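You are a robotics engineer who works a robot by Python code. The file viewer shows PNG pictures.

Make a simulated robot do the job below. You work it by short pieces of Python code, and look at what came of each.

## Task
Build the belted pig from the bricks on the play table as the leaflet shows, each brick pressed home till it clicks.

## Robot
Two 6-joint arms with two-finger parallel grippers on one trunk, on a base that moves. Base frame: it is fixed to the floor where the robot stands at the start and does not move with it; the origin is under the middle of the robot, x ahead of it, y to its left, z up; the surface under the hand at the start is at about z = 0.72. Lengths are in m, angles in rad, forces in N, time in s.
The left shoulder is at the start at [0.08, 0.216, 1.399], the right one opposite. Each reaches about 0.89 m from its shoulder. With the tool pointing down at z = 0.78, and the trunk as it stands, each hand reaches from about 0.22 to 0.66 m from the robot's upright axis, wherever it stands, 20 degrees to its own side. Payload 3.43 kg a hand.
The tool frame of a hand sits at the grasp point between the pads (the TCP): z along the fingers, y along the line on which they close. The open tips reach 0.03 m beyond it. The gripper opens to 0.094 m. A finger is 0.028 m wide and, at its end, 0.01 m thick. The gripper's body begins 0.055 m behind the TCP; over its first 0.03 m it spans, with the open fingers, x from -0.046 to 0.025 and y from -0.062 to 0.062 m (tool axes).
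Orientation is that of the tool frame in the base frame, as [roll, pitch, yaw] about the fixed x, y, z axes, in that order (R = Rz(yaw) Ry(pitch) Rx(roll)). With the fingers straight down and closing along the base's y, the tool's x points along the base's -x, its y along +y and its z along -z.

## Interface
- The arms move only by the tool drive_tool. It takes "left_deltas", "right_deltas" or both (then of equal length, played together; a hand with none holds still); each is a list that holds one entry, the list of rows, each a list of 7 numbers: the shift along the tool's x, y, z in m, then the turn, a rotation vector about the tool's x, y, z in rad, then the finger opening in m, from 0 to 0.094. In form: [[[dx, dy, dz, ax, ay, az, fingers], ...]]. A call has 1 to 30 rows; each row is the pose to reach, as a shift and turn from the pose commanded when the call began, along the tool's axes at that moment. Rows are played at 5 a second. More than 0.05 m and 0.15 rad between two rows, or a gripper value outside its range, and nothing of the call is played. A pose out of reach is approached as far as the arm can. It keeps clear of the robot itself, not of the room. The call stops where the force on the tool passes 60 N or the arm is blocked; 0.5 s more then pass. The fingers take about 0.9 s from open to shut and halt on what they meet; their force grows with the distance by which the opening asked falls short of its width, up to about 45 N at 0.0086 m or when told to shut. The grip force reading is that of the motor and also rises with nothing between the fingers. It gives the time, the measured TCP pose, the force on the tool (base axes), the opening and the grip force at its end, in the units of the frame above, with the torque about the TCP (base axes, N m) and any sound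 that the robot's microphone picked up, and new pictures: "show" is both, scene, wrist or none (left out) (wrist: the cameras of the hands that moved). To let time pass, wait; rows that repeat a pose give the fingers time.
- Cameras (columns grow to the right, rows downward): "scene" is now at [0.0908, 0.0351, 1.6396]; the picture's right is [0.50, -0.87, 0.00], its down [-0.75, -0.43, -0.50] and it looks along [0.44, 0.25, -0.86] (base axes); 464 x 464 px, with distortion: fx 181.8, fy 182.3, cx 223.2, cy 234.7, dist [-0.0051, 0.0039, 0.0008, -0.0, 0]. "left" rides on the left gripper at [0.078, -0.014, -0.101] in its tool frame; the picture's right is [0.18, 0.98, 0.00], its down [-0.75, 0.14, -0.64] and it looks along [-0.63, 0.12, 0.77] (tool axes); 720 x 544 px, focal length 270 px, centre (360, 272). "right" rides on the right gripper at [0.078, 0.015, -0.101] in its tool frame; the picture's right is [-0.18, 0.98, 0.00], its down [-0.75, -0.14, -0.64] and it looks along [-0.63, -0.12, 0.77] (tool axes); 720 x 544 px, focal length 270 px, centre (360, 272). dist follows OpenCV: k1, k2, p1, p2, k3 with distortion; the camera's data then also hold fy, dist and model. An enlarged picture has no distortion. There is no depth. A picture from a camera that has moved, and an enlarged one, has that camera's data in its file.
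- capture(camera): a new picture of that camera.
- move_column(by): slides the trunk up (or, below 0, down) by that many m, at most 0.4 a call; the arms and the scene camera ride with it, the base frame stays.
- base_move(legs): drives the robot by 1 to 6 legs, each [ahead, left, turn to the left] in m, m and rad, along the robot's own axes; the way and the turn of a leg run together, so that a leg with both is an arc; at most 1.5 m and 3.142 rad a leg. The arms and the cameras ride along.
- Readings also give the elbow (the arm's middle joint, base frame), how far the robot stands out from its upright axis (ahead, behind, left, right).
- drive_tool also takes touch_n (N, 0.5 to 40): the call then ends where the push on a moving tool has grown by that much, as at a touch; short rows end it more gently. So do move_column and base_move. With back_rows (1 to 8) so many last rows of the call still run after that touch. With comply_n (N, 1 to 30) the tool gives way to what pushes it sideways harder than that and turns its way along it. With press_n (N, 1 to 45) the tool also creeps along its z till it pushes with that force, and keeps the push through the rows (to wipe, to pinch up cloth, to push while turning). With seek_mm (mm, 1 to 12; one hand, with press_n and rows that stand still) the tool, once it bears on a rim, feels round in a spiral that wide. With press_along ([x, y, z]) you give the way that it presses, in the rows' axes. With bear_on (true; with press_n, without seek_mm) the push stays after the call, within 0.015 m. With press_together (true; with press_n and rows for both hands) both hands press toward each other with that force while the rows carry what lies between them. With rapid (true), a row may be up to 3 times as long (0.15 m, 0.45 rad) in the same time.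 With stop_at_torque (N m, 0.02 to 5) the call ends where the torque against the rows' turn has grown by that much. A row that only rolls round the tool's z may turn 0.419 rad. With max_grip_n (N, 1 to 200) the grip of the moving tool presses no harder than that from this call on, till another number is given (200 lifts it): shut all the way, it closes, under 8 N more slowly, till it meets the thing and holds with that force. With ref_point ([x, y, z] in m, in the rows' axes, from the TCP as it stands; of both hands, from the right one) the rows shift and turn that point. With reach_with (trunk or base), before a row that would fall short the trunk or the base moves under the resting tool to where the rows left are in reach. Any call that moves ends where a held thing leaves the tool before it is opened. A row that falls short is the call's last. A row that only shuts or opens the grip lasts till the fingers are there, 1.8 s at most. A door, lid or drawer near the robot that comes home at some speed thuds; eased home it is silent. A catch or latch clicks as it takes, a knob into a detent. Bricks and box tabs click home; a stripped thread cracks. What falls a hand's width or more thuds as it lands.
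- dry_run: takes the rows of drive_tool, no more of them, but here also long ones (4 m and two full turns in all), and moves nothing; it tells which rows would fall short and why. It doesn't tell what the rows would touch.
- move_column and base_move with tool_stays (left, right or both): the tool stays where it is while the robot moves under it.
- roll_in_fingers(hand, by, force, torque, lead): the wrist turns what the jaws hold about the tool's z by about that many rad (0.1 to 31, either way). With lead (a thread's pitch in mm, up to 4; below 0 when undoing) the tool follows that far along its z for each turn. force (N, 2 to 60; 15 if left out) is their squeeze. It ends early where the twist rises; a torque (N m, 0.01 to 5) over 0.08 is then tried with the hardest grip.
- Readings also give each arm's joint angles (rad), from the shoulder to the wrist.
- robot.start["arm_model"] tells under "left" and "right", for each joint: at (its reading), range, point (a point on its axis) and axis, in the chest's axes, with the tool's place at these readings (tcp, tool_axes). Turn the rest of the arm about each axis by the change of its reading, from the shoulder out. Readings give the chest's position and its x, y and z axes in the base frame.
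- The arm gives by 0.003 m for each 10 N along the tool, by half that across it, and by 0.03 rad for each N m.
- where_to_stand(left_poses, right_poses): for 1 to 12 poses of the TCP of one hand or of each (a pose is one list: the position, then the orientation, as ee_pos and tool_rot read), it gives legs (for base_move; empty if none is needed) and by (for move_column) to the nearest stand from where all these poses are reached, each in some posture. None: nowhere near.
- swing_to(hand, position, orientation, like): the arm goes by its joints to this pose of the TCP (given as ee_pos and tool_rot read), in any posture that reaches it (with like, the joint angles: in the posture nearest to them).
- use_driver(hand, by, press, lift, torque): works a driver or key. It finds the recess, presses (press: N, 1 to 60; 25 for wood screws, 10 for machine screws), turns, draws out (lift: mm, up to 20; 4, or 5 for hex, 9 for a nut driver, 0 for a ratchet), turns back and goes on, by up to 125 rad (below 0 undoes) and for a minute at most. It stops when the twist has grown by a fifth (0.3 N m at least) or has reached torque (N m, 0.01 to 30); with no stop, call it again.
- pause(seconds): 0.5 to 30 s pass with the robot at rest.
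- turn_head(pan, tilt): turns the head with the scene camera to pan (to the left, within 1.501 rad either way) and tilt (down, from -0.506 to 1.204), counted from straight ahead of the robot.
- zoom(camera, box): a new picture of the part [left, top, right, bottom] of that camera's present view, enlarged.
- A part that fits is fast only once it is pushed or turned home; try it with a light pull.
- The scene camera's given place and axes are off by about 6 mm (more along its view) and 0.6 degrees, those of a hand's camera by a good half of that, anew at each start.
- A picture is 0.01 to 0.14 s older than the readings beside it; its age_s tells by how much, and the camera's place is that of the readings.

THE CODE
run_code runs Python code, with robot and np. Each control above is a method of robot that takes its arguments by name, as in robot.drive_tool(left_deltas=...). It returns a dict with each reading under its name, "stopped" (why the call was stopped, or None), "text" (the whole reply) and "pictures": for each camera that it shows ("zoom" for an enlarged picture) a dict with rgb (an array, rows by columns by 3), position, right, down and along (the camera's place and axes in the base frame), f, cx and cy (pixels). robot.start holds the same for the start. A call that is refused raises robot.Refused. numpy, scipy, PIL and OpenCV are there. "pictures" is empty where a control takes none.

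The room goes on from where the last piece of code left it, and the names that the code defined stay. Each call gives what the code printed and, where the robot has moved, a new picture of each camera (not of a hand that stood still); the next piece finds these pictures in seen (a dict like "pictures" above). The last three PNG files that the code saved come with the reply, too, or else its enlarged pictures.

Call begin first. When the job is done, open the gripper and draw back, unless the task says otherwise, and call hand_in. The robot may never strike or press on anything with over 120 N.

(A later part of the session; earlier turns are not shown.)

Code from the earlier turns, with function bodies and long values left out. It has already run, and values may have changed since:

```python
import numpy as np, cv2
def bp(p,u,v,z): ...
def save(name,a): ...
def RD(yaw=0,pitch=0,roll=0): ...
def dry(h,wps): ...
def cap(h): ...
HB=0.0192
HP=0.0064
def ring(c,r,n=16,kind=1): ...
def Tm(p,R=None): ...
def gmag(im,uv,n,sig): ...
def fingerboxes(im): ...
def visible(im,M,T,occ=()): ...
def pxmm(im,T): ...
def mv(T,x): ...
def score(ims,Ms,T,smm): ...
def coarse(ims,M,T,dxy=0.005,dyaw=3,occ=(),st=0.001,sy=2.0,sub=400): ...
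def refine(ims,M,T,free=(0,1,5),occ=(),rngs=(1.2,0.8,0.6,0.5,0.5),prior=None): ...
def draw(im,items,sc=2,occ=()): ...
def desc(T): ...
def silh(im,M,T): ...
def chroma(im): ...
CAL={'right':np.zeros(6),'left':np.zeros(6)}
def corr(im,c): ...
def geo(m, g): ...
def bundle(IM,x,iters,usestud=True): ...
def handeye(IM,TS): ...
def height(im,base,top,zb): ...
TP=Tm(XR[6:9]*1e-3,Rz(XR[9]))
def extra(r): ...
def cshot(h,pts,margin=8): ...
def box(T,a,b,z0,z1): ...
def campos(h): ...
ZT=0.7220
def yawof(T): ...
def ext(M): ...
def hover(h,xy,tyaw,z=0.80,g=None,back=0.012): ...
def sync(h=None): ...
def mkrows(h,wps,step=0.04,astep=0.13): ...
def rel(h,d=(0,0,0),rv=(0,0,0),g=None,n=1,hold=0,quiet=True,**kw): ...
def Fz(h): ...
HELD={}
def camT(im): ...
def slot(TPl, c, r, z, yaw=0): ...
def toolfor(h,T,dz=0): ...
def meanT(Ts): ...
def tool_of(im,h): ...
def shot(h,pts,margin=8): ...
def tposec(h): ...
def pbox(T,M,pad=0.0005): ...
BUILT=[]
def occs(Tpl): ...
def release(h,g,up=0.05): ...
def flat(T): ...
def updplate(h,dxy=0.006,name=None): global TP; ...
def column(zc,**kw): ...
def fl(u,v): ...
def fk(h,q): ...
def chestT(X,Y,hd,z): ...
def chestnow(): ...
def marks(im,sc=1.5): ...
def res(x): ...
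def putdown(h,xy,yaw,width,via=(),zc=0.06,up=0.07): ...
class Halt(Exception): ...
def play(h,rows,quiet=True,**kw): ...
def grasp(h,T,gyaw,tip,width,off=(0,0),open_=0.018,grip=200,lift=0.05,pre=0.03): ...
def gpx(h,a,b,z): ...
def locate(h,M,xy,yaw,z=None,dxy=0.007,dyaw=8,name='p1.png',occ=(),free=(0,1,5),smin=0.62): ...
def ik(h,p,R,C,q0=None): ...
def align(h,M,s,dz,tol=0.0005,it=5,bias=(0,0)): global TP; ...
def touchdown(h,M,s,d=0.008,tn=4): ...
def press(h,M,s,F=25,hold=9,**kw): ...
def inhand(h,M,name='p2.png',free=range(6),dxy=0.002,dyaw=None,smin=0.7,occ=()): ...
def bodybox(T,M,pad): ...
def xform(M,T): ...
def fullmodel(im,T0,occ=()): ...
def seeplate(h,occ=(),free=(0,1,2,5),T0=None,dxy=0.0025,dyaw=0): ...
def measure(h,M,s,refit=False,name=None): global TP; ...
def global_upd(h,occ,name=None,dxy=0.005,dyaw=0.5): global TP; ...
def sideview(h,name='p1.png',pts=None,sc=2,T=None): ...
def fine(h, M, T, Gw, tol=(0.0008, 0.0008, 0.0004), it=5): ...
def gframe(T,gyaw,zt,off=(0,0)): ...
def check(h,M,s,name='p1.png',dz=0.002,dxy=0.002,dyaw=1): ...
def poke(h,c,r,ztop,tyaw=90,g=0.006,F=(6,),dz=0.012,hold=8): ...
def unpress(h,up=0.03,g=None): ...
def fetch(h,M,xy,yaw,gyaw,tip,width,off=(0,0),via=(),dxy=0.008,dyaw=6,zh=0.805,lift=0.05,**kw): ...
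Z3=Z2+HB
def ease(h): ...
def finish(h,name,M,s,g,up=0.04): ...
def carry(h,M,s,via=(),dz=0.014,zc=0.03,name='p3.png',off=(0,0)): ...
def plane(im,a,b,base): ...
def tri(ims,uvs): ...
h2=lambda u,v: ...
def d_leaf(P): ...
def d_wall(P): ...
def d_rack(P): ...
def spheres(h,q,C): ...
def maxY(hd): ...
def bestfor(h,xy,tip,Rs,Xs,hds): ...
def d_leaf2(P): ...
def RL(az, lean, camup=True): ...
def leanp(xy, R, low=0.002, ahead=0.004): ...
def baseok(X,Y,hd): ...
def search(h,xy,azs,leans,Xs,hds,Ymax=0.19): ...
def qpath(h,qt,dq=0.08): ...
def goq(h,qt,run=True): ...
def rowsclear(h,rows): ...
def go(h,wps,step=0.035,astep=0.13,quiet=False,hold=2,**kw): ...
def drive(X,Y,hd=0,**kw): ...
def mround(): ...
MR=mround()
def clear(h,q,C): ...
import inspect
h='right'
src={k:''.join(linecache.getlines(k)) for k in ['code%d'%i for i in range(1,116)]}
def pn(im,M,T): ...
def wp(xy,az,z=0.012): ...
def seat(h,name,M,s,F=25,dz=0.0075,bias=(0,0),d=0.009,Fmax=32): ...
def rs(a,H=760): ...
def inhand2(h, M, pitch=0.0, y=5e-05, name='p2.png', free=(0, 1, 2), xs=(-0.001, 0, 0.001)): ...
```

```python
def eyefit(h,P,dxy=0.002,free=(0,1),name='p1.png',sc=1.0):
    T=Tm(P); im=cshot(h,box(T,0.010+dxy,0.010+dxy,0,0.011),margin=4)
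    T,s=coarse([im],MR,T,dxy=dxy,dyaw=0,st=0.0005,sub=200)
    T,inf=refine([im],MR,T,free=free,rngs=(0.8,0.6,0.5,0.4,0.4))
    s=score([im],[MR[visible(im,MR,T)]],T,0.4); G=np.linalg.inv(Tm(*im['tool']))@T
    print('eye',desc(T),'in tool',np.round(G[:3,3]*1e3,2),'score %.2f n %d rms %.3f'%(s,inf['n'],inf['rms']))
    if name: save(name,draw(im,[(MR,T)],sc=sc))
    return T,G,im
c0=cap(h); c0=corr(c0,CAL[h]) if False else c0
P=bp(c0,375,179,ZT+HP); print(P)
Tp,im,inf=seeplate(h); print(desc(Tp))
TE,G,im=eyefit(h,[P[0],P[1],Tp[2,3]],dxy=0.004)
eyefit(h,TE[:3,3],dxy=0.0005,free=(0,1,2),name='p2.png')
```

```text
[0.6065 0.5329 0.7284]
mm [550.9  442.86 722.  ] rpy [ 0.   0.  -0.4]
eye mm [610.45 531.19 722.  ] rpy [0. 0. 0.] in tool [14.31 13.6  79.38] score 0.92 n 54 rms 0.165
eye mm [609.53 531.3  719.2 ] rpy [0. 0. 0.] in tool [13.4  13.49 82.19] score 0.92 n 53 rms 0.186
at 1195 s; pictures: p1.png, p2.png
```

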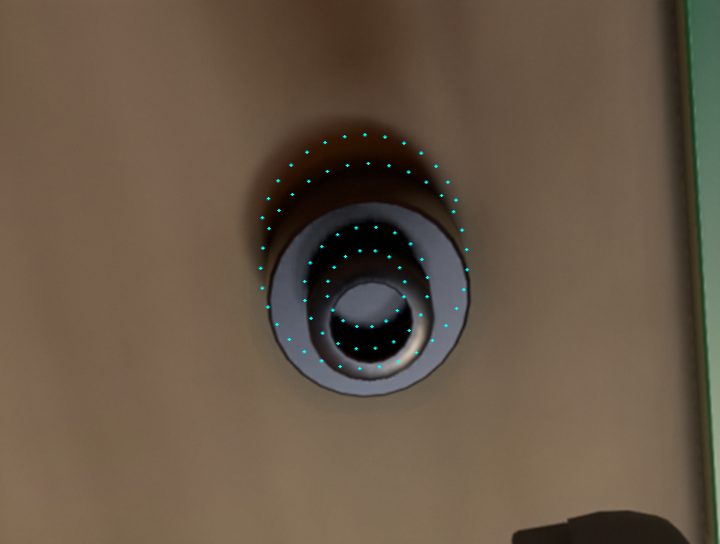

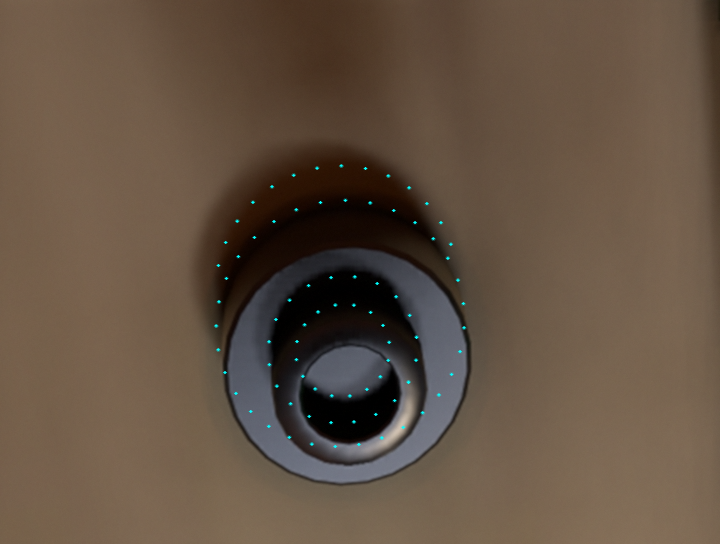

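```python
def mround2(R=0.0077):
    E=[ring([0,0,HP],R,48,0),ring([0,0,HP+0.0042],0.0030,16,1)]
    b=ring([0,0,0],R,32,3);rad=np.c_[b[:,4],-b[:,3],0*b[:,0]];b[:,6:9]=rad;b[:,9:12]=rad;E.append(b)
    return np.vstack(E)
MR=mround2()
def eyefit(h,P,dxy=0.002,free=(0,1),name='p1.png',sc=1.0,M=None,occ=()):
    M=MR if M is None else M
    T=Tm(P); im=cshot(h,box(T,0.010+dxy,0.010+dxy,0,0.011),margin=4); m=M[visible(im,M,T,occ)]; m=m[m[:,12]!=3]; best=(-1,None)
    sg=round(max(1,0.2*pxmm(im,T)),1)
    for x in np.arange(-dxy,dxy+1e-9,0.00025):
        for y in np.arange(-dxy,dxy+1e-9,0.00025):
            U=mv(T,[x,y,0,0,0,0]); uv,nn=pn(im,m,U); s=np.tanh(gmag(im,uv,nn,sg)/25).mean()
            if s>best[0]: best=(s,U)
    T,inf=refine([im],M,best[1],free=free,rngs=(0.4,0.3,0.3,0.3),occ=occ)
    G=np.linalg.inv(Tm(*im['tool']))@T
    print('eye',desc(T),'in tool',np.round(G[:3,3]*1e3,2),'score %.2f n %d rms %.3f'%(best[0],inf['n'],inf['rms']))
    if name: save(name,draw(im,[(M,T)],sc=sc,occ=occ))
    return T,G,im
TE,G,im=eyefit(h,[P[0],P[1],Tp[2,3]],dxy=0.004)
for R_ in (0.0076,0.0077,0.0078): eyefit(h,TE[:3,3],dxy=0.0005,free=(0,1,2),name='p2.png',M=mround2(R_))
```

```text
eye mm [607.76 531.25 722.  ] rpy [0. 0. 0.] in tool [11.62 13.55 79.39] score 0.68 n 70 rms 0.152
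eye mm [606.7  531.28 718.95] rpy [0. 0. 0.] in tool [10.56 13.52 82.45] score 0.72 n 77 rms 0.071
eye mm [605.8  531.32 716.67] rpy [0. 0. 0.] in tool [ 9.67 13.48 84.72] score 0.68 n 77 rms 0.091
eye mm [604.88 531.37 714.3 ] rpy [0. 0. 0.] in tool [ 8.75 13.43 87.09] score 0.63 n 72 rms 0.080
at 1195 s; pictures: p1.png, p2.png
```

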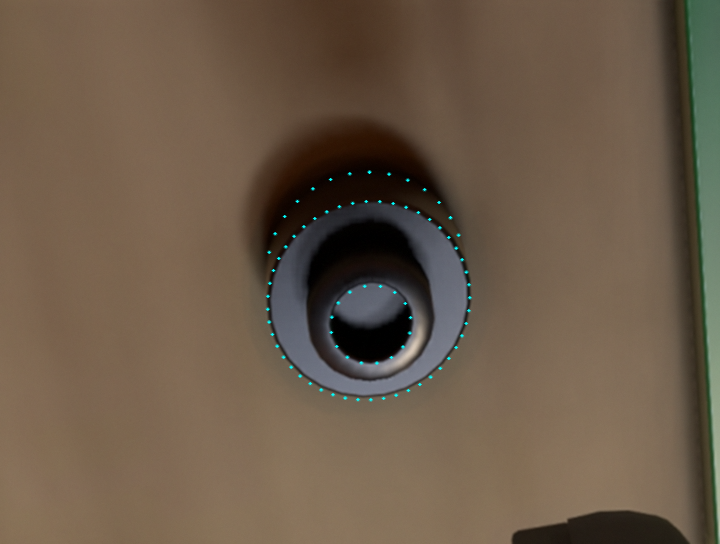

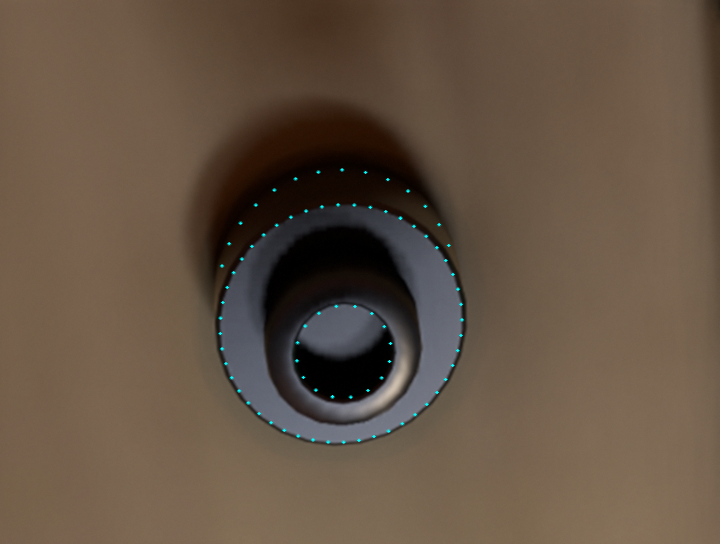

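```python
def mround2(R=0.0075):
    E=[ring([0,0,HP],R,48,0),ring([0,0,HP+0.0041],0.00315,16,1)]
    b=ring([0,0,0],0.0077,32,3);rad=np.c_[b[:,4],-b[:,3],0*b[:,0]];b[:,6:9]=rad;b[:,9:12]=rad;E.append(b)
    return np.vstack(E)
MR=mround2()
TE,G,im=eyefit(h,TE[:3,3],dxy=0.0005)
pe=TE[:3,3].copy(); pe[2]=ZT+0.032
go(h,[(pe+[0.002,0,0.03],RD(90),0.032)],quiet=True)
r=go(h,[(pe+[0.002,0,0.002],RD(90),0.032)],step=0.004,touch_n=3)
Tp,im,inf=seeplate(h); print(desc(Tp),inf['n'],inf['rms'],inf['s']); save('p2.png',draw(im,[(inf['M'],Tp)],sc=1.3))
TE,G,im=eyefit(h,[*TE[:2,3],Tp[2,3]],dxy=0.002)
eyefit(h,TE[:3,3],dxy=0.0005,free=(0,1,2),name=None)
```

```text
eye mm [607.89 531.21 722.  ] rpy [0. 0. 0.] in tool [11.75 13.59 79.39] score 0.82 n 76 rms 0.075
right p=[0.61   0.5298 0.7563] yaw/pitch/roll=89.82,0.17,0.15 F=[0.0183 0.1402 1.4   ] gap=0.0319 grip=0.1 q=[0.45, 0.319, 0.0, 1.08, 0.0, -1.401, -2.014] stopped in row 9 (right hand): the force on the tool changed by as much as was asked; the commanded pose now lies on the row's line, as far along as the tool got
mm [552.11 442.17 722.35] rpy [ 0.    0.   -0.36] 747 0.20586831803561026 0.9080392453601354
eye mm [609.1  530.42 722.35] rpy [0. 0. 0.] in tool [-2.8  -0.82 34.14] score 0.75 n 78 rms 0.098
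eye mm [608.52 530.51 721.5 ] rpy [0. 0. 0.] in tool [-3.38 -0.91 34.99] score 0.76 n 74 rms 0.073
at 1198 s; pictures: scene, right, p2.png, p1.png
```

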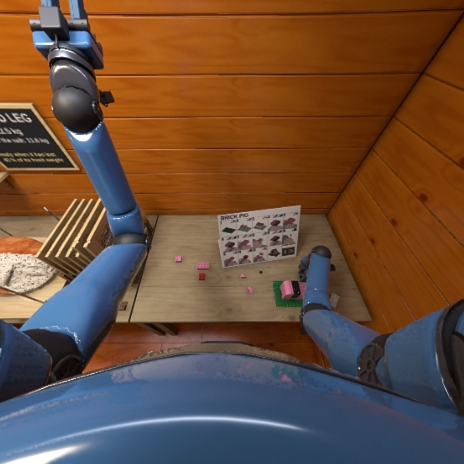

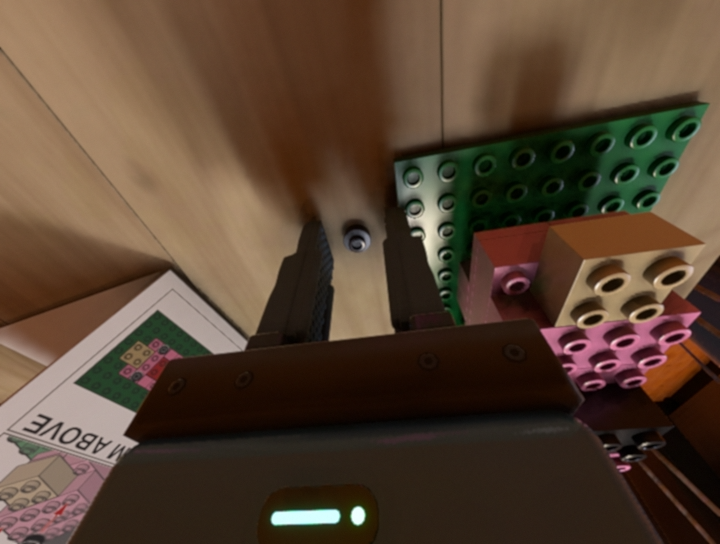

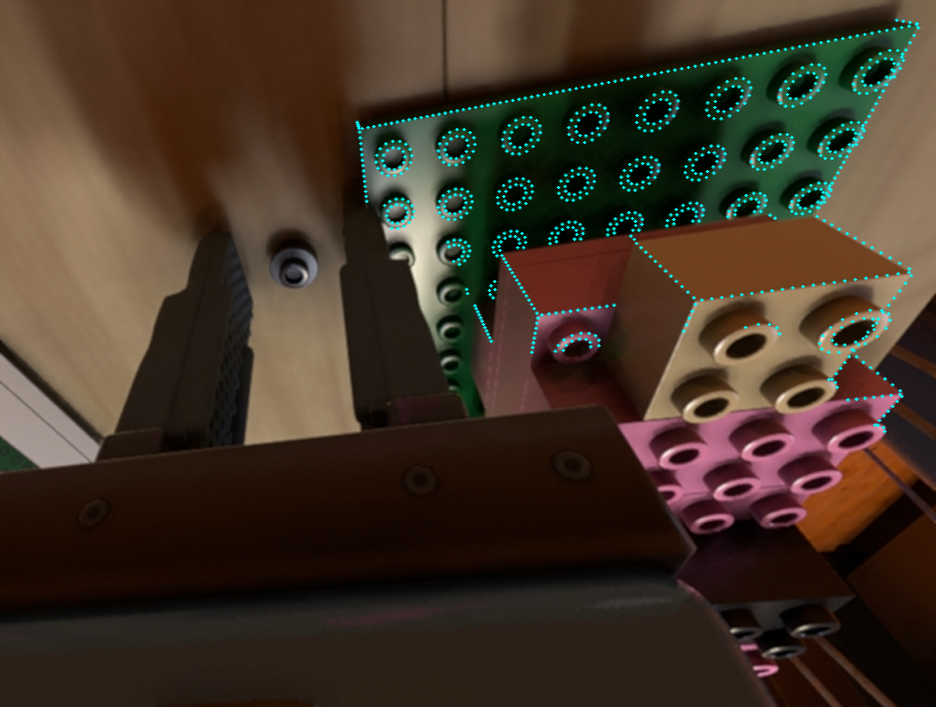

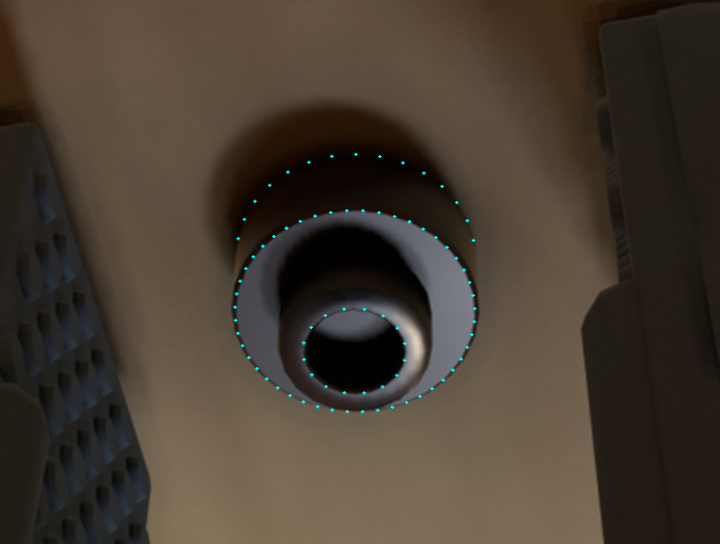

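```python
rel(h,(0,0,0.002),hold=1); rel(h,(-0.003,0.003,0),g=0.025,n=2,hold=4)
r=rel(h,(0,0,-0.0042),n=6,hold=2,touch_n=3,quiet=False)
Tp,im,inf=seeplate(h); print(desc(Tp),inf['n'],inf['rms'],inf['s'])
TE,G,im=eyefit(h,[*TE[:2,3],Tp[2,3]],dxy=0.002)
eyefit(h,TE[:3,3],dxy=0.0005,free=(0,1,2),name=None)
```

```text
right p=[0.6083 0.5344 0.7528] yaw/pitch/roll=89.82,0.17,0.03 F=[ 0.2012 -0.0975  0.2   ] gap=0.025 grip=0.0 q=[0.443, 0.33, 0.0, 1.056, 0.002, -1.386, -2.007] 
mm [550.92 443.39 723.15] rpy [ 0.    0.   -0.43] 810 0.1903876688996616 0.9174134989157215
eye mm [608.05 531.64 723.15] rpy [0. 0. 0.] in tool [-0.73  2.89 31.57] score 0.79 n 74 rms 0.095
eye mm [607.45 531.75 722.25] rpy [0. 0. 0.] in tool [-1.33  2.78 32.47] score 0.81 n 74 rms 0.077
at 1202 s; pictures: scene, right, p1.png
```

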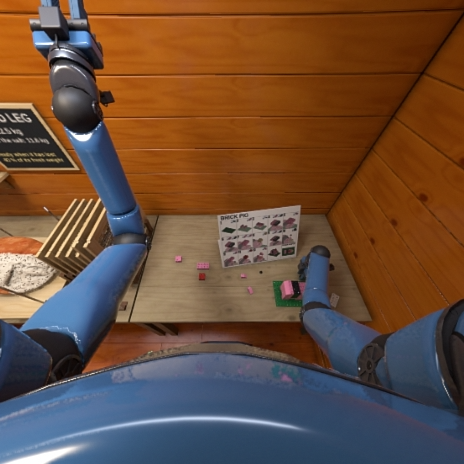

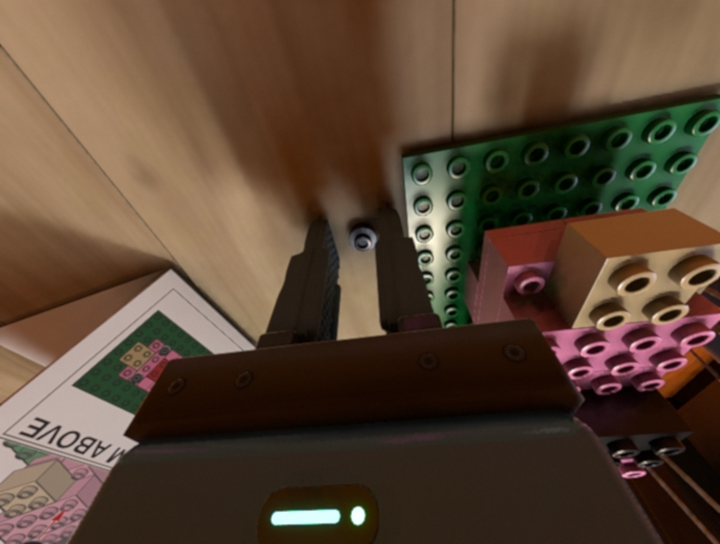

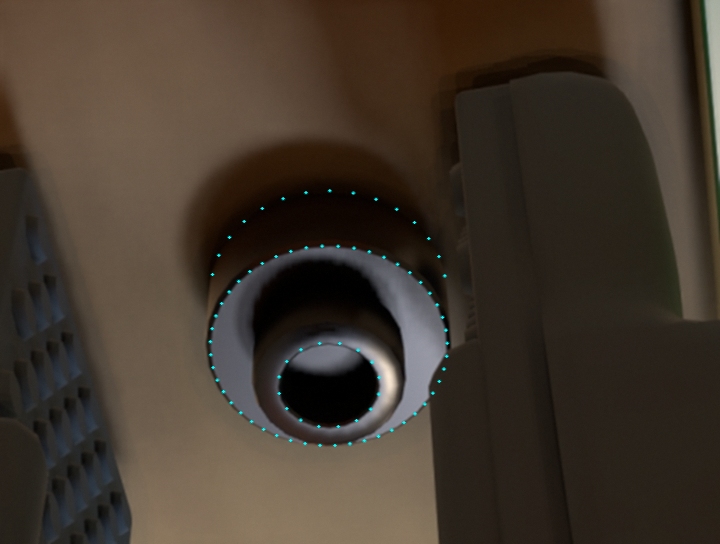

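```python
r=rel(h,g=0.0,hold=6,max_grip_n=20,quiet=False)
Tp,im,inf=seeplate(h); print(desc(Tp),inf['n'],inf['rms'],inf['s'])
pt=tposec(h)[0]
TE,G,im=eyefit(h,[pt[0]-0.0007,pt[1],Tp[2,3]],dxy=0.002,sc=1.3)
T2,G2,im=eyefit(h,TE[:3,3],dxy=0.0005,free=(0,1,2),name=None)
```

```text
right p=[0.6085 0.5344 0.7531] yaw/pitch/roll=89.82,0.17,0.15 F=[ 0.2012 -0.0975  0.5   ] gap=0.0153 grip=17.2 q=[0.443, 0.33, 0.0, 1.056, 0.002, -1.388, -2.007] 
mm [550.95 443.4  723.2 ] rpy [ 0.    0.   -0.45] 848 0.2101321817183415 0.9162576305144634
eye mm [608.14 534.32 723.2 ] rpy [0. 0. 0.] in tool [-0.83  0.15 31.79] score 0.79 n 55 rms 0.097
eye mm [607.56 534.52 722.31] rpy [0. 0. 0.] in tool [-1.41 -0.05 32.68] score 0.81 n 51 rms 0.077
at 1204 s; pictures: scene, right, p1.png
```

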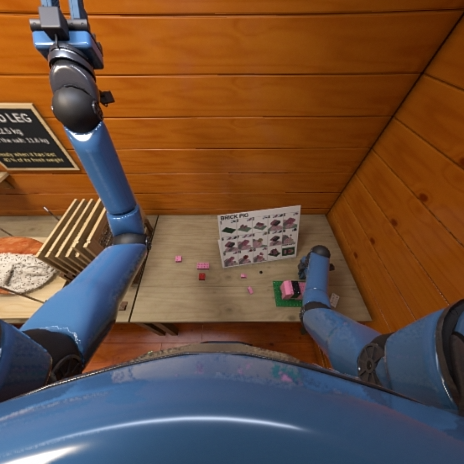

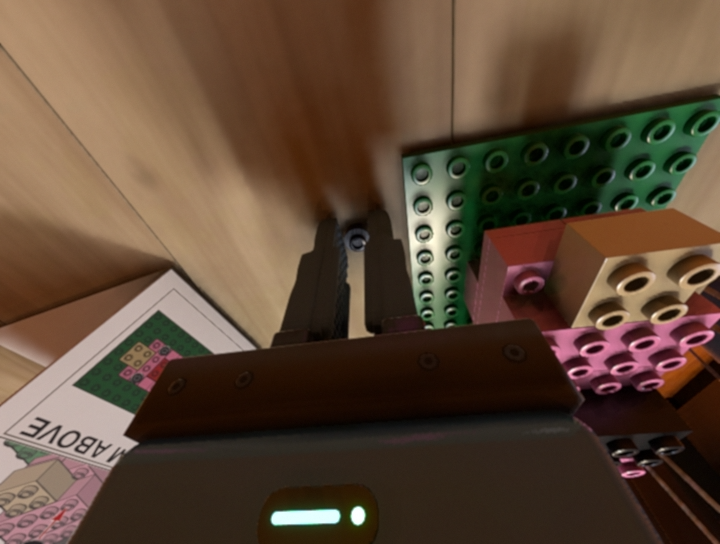

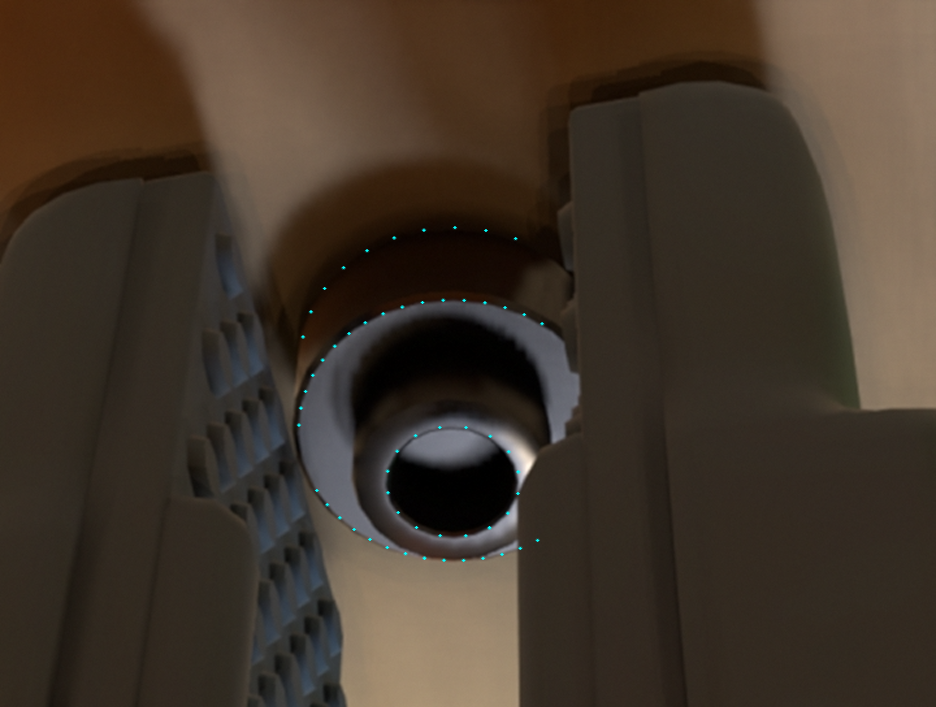

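```python
G=G.copy(); G[:3,3]=[-0.0011,0.00005,0.0322]; HELD[h]=G
rel(h,(0,0,0.01),n=3,hold=1); 
def eyehand(h,name='p2.png',upd_=False):
    Tt_=Tm(*tposec(h)); T=Tt_@HELD[h]
    T,G,im=eyefit(h,T[:3,3],dxy=0.001,name=name)
    if upd_: HELD[h][:3,3]=G[:3,3]
    return G
eyehand(h)
s10a=(8,5,Z3,0)
carry(h,MR,s10a,via=[((0.608,0.534,0.85),RD(90))],dz=0.010,zc=0.02)
eyehand(h)
```

```text
eye mm [607.14 533.65 732.37] rpy [0. 0. 0.] in tool [-1.11  0.02 32.2 ] score 0.80 n 56 rms 0.097
plate mm [550.74 441.99 722.09] rpy [ 0.    0.   -0.34] 1507 0.224 0.88
right p=[0.5921 0.4664 0.8334] yaw/pitch/roll=89.42,0.06,-0.15 F=[ 0.3659 -0.4755 -0.1   ] gap=0.0153 grip=17.1 q=[0.48, 0.089, 0.0, 1.635, 0.002, -1.723, -2.035] 
eye mm [591.67 465.36 803.53] rpy [0. 0. 0.] in tool [-1.13  0.05 32.2 ] score 0.84 n 55 rms 0.089
at 1208 s; pictures: scene, right, p3.png, p2.png
```

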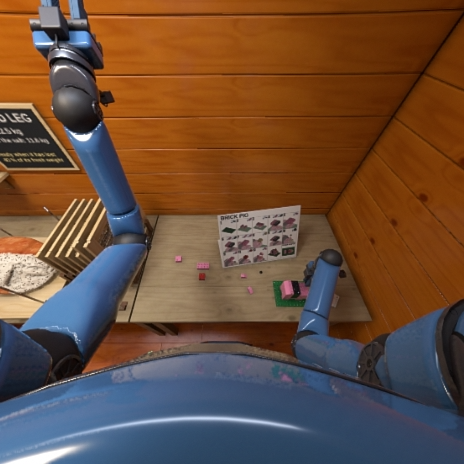

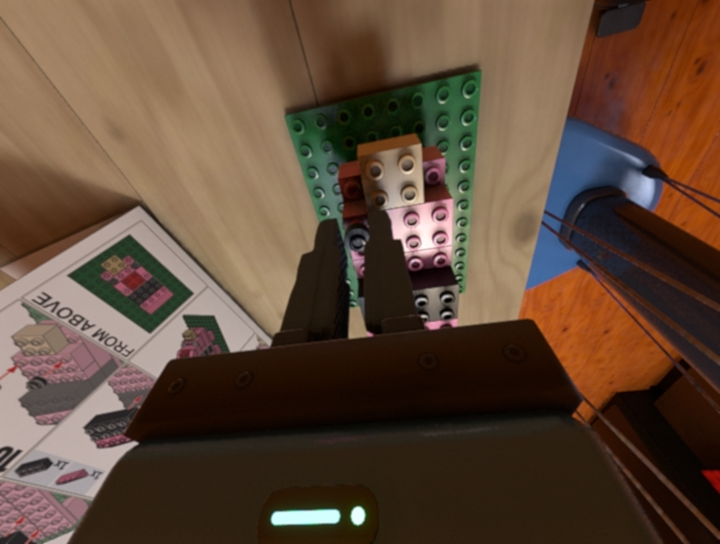

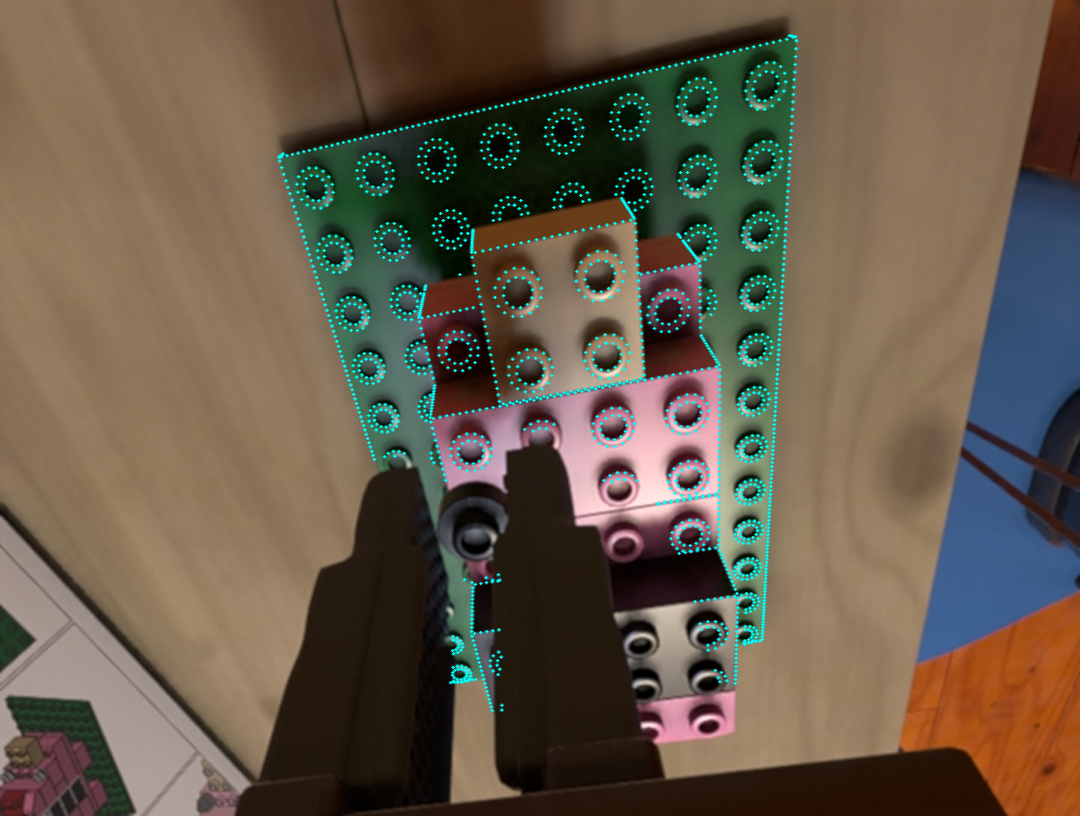

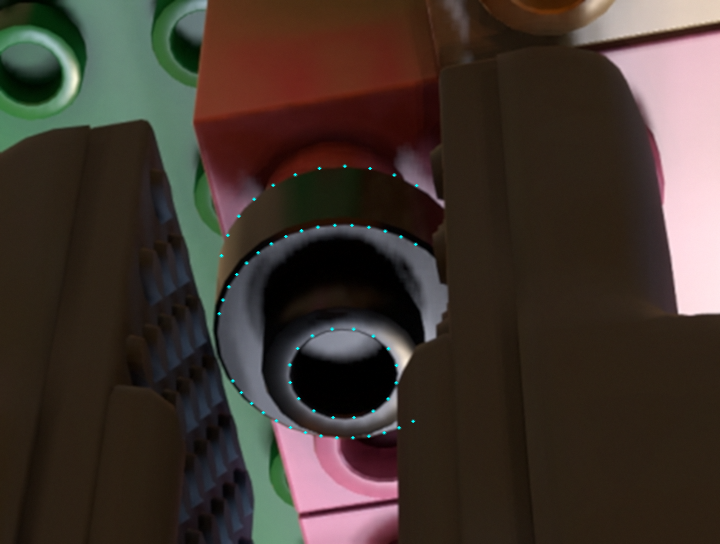

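```python
align(h,MR,s10a,0.0066,tol=0.0004)
E=touchdown(h,MR,s10a,d=0.0065,tn=2.5)
eyehand(h)
```

```text
off mm [ 0.57 -0.75  9.85] rpy [ 0.19 -0.15 -0.04] n 1395 0.228 plate [551.  442.3 723.3] -0.28
  off mm [0.2  0.53 7.16] rpy [ 0.1  -0.08 -0.08] n 1406 0.223 plate [550.7 442.4 722.5] -0.24
  off mm [ 0.07 -1.22  7.42] rpy [ 0.13 -0.16 -0.07] n 1385 0.231 plate [551.2 441.9 722. ] -0.28
  off mm [0.23 0.14 7.03] rpy [ 0.1  -0.06 -0.06] n 1402 0.228 plate [550.4 441.9 721.9] -0.3
right p=[0.592  0.4659 0.8275] yaw/pitch/roll=89.42,0.17,-0.15 F=[0.1585 0.122  0.2   ] gap=0.0153 grip=17.1 q=[0.478, 0.091, 0.0, 1.616, 0.002, -1.705, -2.033] stopped in row 7 (right hand): the force on the tool changed by as much as was asked; the commanded pose now lies on the row's line, as far along as the tool got
touch mm [0.04 0.15 3.83] rpy [ 0.03 -0.01  0.05]
eye mm [591.64 466.6  796.08] rpy [0. 0. 0.] in tool [-1.05  0.03 32.2 ] score 0.83 n 55 rms 0.102
at 1214 s; pictures: scene, right, p2.png
```

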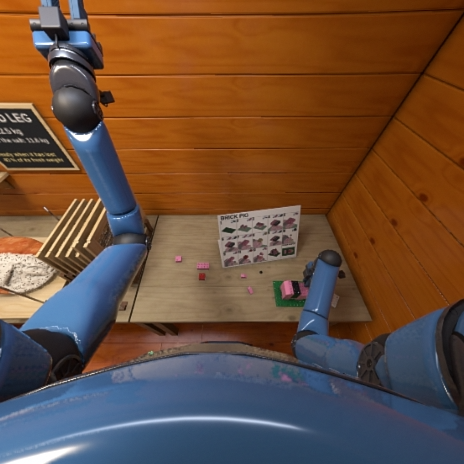

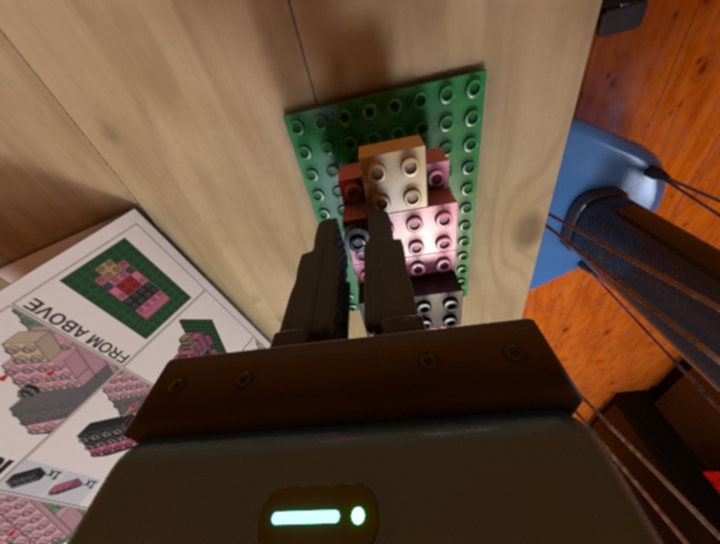

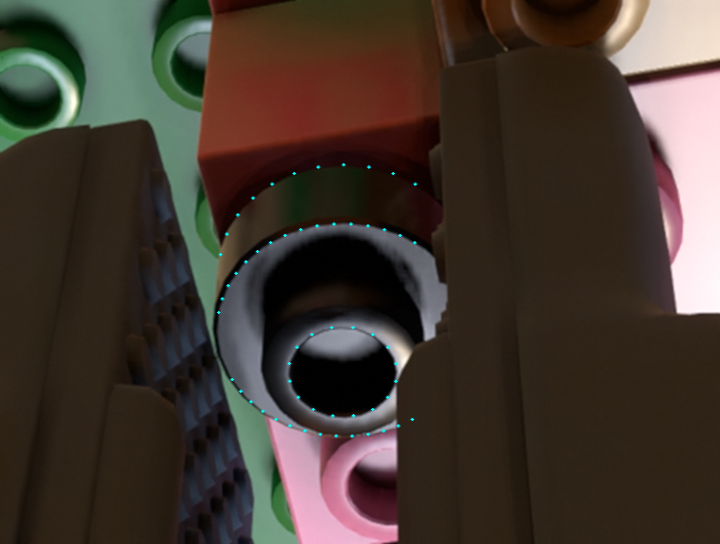

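```python
r=rel(h,hold=10,press_n=7,quiet=False)
eyehand(h)
E,T,Tb,inf=measure(h,MR,s10a); print(desc(E))
```

```text
right p=[0.5933 0.4662 0.8249] yaw/pitch/roll=89.42,0.00,-0.03 F=[-0.0181 -1.7804  7.2   ] gap=0.0153 grip=16.8 q=[0.476, 0.094, 0.0, 1.599, -0.002, -1.693, -2.033] heard: click
eye mm [592.62 465.97 792.92] rpy [0. 0. 0.] in tool [-1.12  0.04 32.2 ] score 0.85 n 54 rms 0.094
mm [-0.    0.18  0.53] rpy [ 0.03 -0.2   0.01]
at 1216 s; pictures: scene, right, p2.png
```

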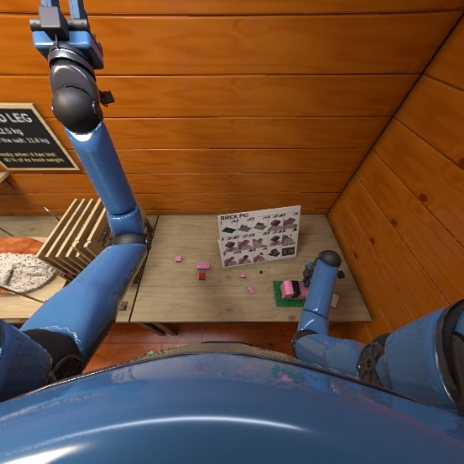

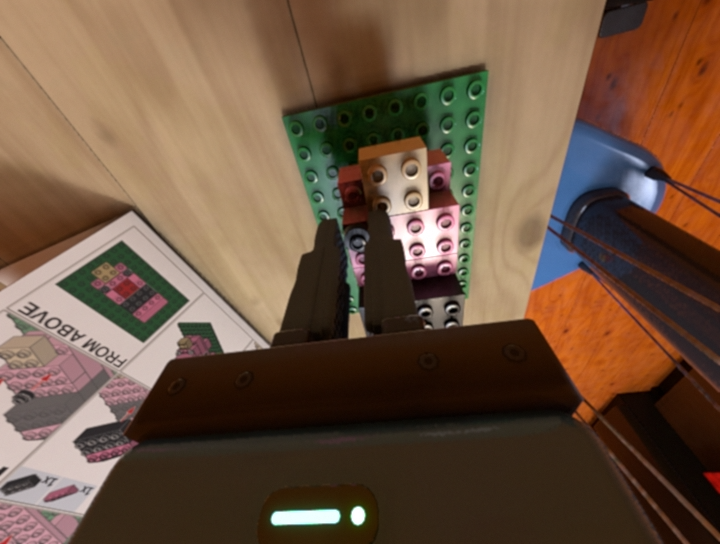

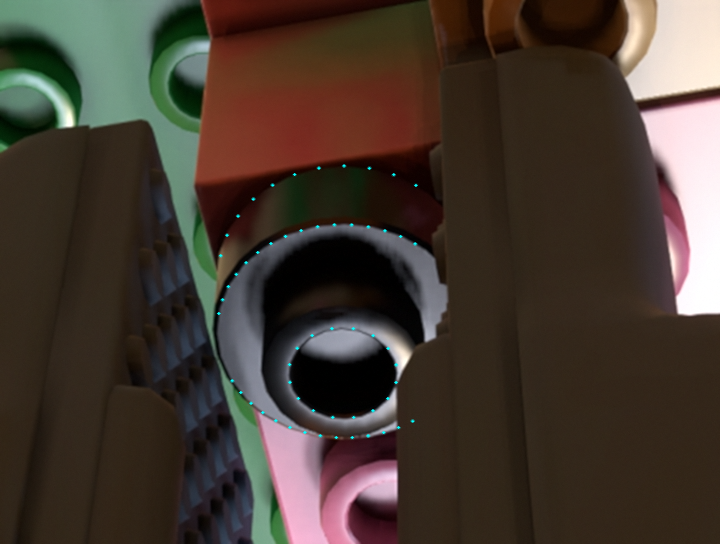

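```python
rel(h,hold=5,press_n=1.5,quiet=False)
rel(h,g=0.0195,hold=3,quiet=False)
rel(h,(0,0,0.008),n=4,hold=0); rel(h,(0,0,0.017),n=2,hold=1)
BUILT.append(('10a',MR,s10a))
global_upd(h,[],dxy=0.004)
r=poke(h,8,5,Z3+HP+0.0044,g=0.0,F=(5,12),dz=0.008)
ease(h); rel(h,(0,0,0.01),n=2); rel(h,(0,0,0.015),n=2,hold=4,g=0.05)
global_upd(h,[],dxy=0.004)
sideview(h,'p1.png',pts=box(slot(TP,8,5,Z3),.02,.02,0,0.012),sc=1.3)
```

```text
right p=[0.5934 0.4663 0.8249] yaw/pitch/roll=89.42,0.06,-0.03 F=[-1.134 -0.494  2.5  ] gap=0.0153 grip=16.9 q=[0.476, 0.093, 0.0, 1.604, 0.0, -1.696, -2.033] heard: pop
right p=[0.5933 0.4668 0.8249] yaw/pitch/roll=89.36,-0.06,0.03 F=[-0.2256  0.4573  1.1   ] gap=0.0211 grip=0.1 q=[0.476, 0.094, 0.0, 1.6, -0.002, -1.696, -2.032] heard: click
plate mm [551.42 444.58 722.35] rpy [0.  0.  0.3] 1601 0.224 0.9
right p=[0.5908 0.4686 0.8315] yaw/pitch/roll=90.33,-0.11,-0.15 F=[0.1462 1.1219 2.7   ] gap=0.0 grip=5.4 q=[0.473, 0.093, 0.0, 1.623, 0.0, -1.714, -2.044] 
right p=[0.5908 0.4687 0.8311] yaw/pitch/roll=90.33,-0.11,-0.15 F=[-0.6706 -0.7683  4.3   ] gap=0.0 grip=5.4 q=[0.473, 0.093, 0.0, 1.621, 0.0, -1.712, -2.044] heard: pop, click
   tip over target top: -0.3 mm
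right p=[0.59   0.4691 0.8308] yaw/pitch/roll=90.27,-0.17,-0.38 F=[ 0.2256 -0.4573 13.1   ] gap=0.0 grip=4.9 q=[0.473, 0.093, 0.0, 1.618, 0.0, -1.707, -2.044] 
   tip over target top: -1.9 mm
right p=[0.5906 0.4679 0.8325] yaw/pitch/roll=90.33,-0.17,-0.09 F=[-0.3599  1.6157  1.7   ] gap=0.0 grip=5.3 q=[0.473, 0.091, 0.0, 1.625, 0.0, -1.714, -2.044] 
plate mm [552.63 444.52 722.23] rpy [0.   0.   0.14] 1749 0.219 0.9
at 1234 s; pictures: scene, right, p1.png
```

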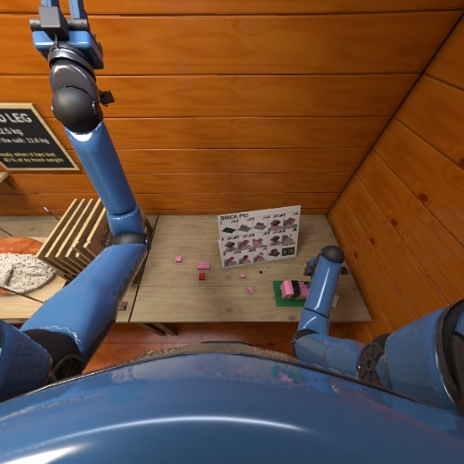

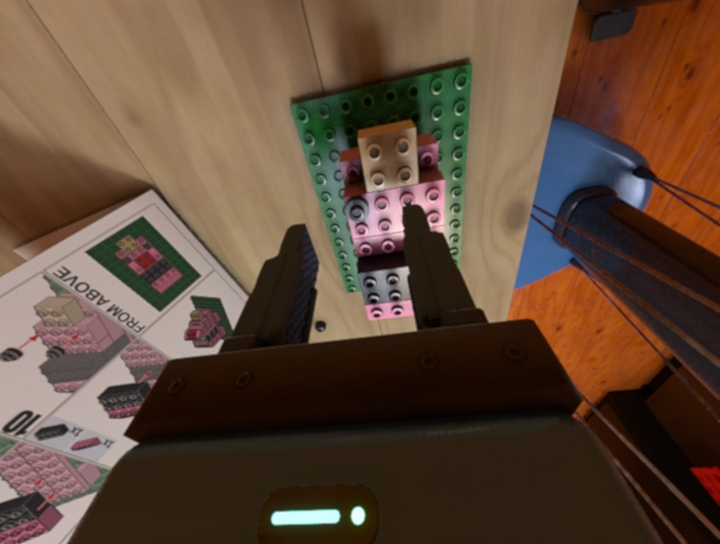

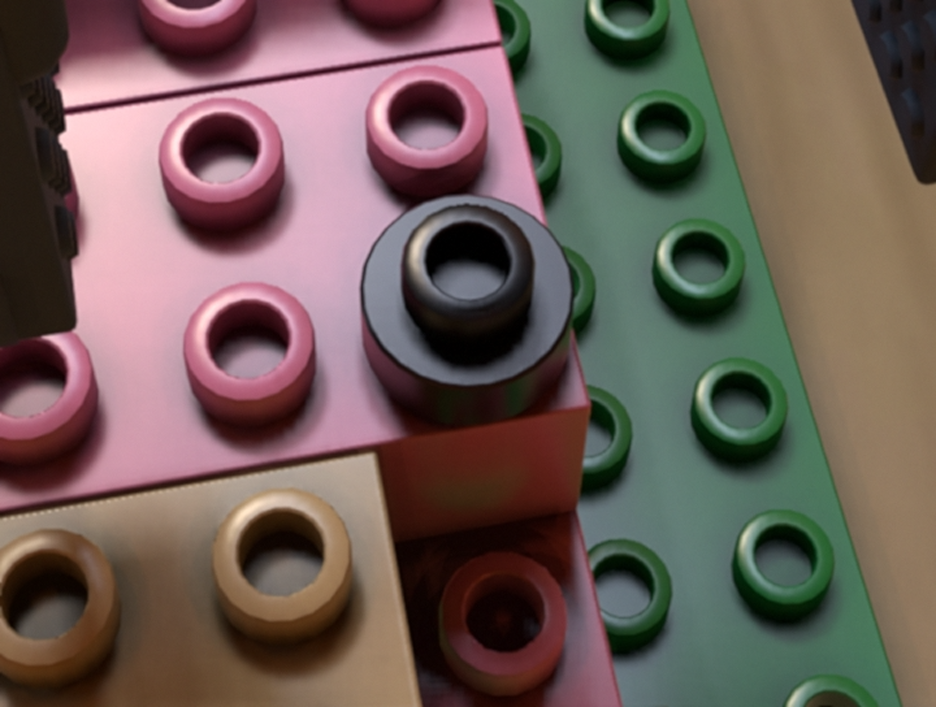

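```python
Tp,im,inf=seeplate(h); Ts=slot(Tp,*s10a)
T,G,im=eyefit(h,Ts[:3,3],dxy=0.001,name='p1.png',sc=1.5); print(desc(np.linalg.inv(Ts)@T))
T,G,im=eyefit(h,Ts[:3,3],dxy=0.001,free=(0,1,3,4),name='p2.png',sc=1.5); print(desc(np.linalg.inv(Ts)@T))
```

```text
eye mm [592.52 468.7  792.58] rpy [0. 0. 0.] in tool [ 1.25 -0.32 62.49] score 0.81 n 76 rms 0.103
mm [-0.02  0.05  0.  ] rpy [ 0.    0.   -0.13]
eye mm [592.43 468.63 792.58] rpy [-0.53  0.69 -0.  ] in tool [ 1.16 -0.26 62.49] score 0.81 n 74 rms 0.096
mm [-0.11 -0.01  0.  ] rpy [-0.53  0.69 -0.13]
at 1234 s; pictures: p1.png, p2.png
```

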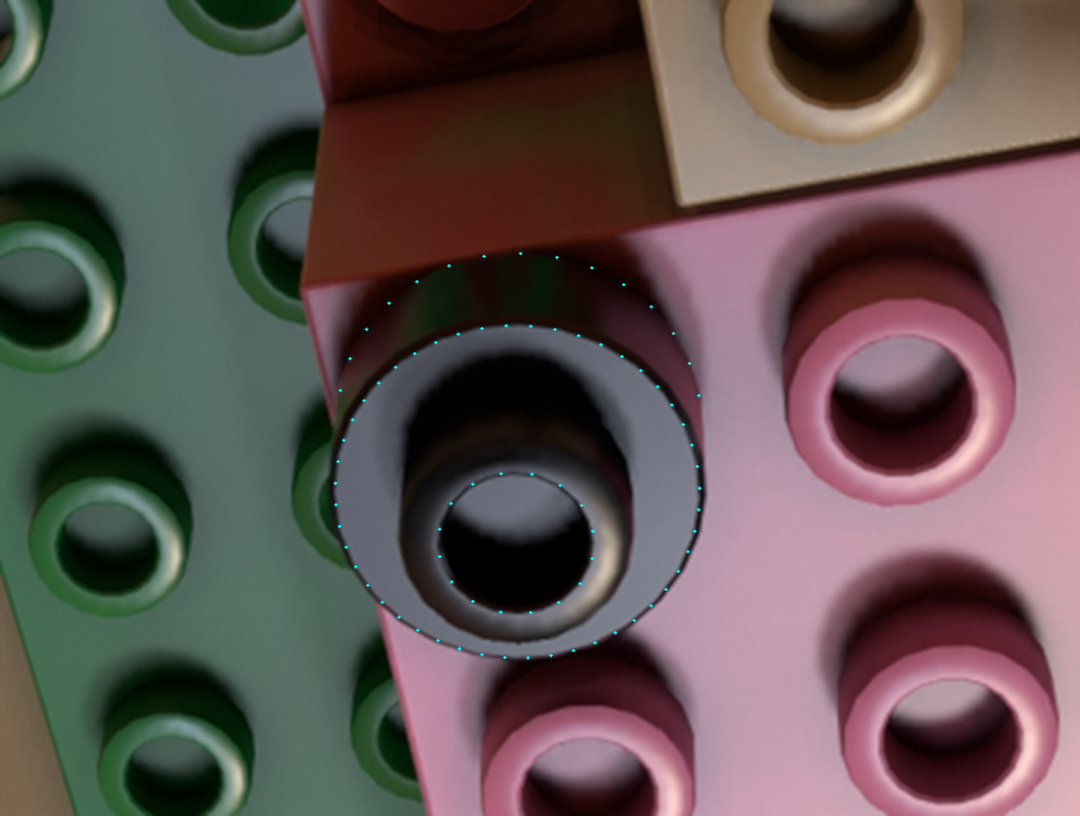

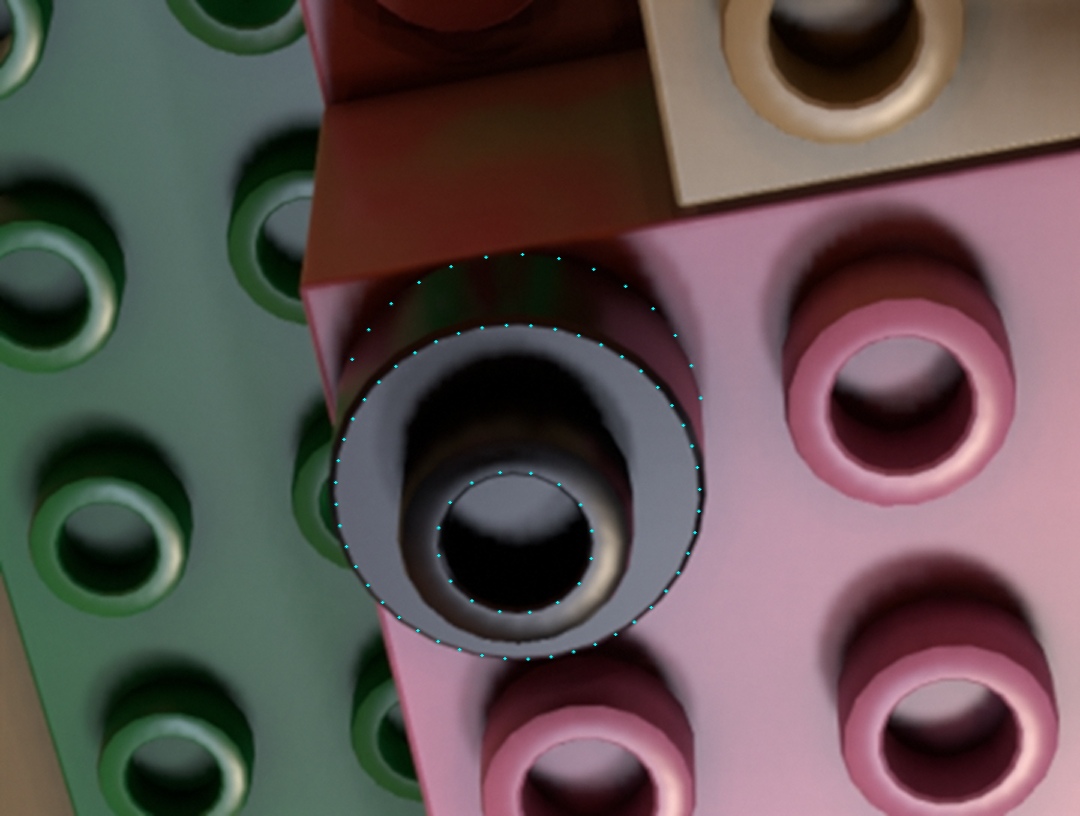

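```python
go(h,[((0.58,0.49,0.875),RD(90),0.032),((0.46,0.54,0.87),RD(90)),((0.395,0.555,0.84),RD(90)),((0.395,0.555,0.795),RD(90))])
TE,G,im=eyefit(h,[0.40,0.557,ZT],dxy=0.006,name='p2.png')
```

```text
right p=[0.3973 0.5546 0.7965] yaw/pitch/roll=90.16,0.00,0.15 F=[-0.8414  0.1097  0.5   ] gap=0.0314 grip=0.0 q=[-0.037, 0.23, 0.0, 1.332, 0.0, -1.564, -1.534] 
eye mm [400.58 554.88 722.  ] rpy [0. 0. 0.] in tool [ 4.27 -0.2  72.69] score 0.72 n 72 rms 0.122
at 1236 s; pictures: scene, right, p2.png
```

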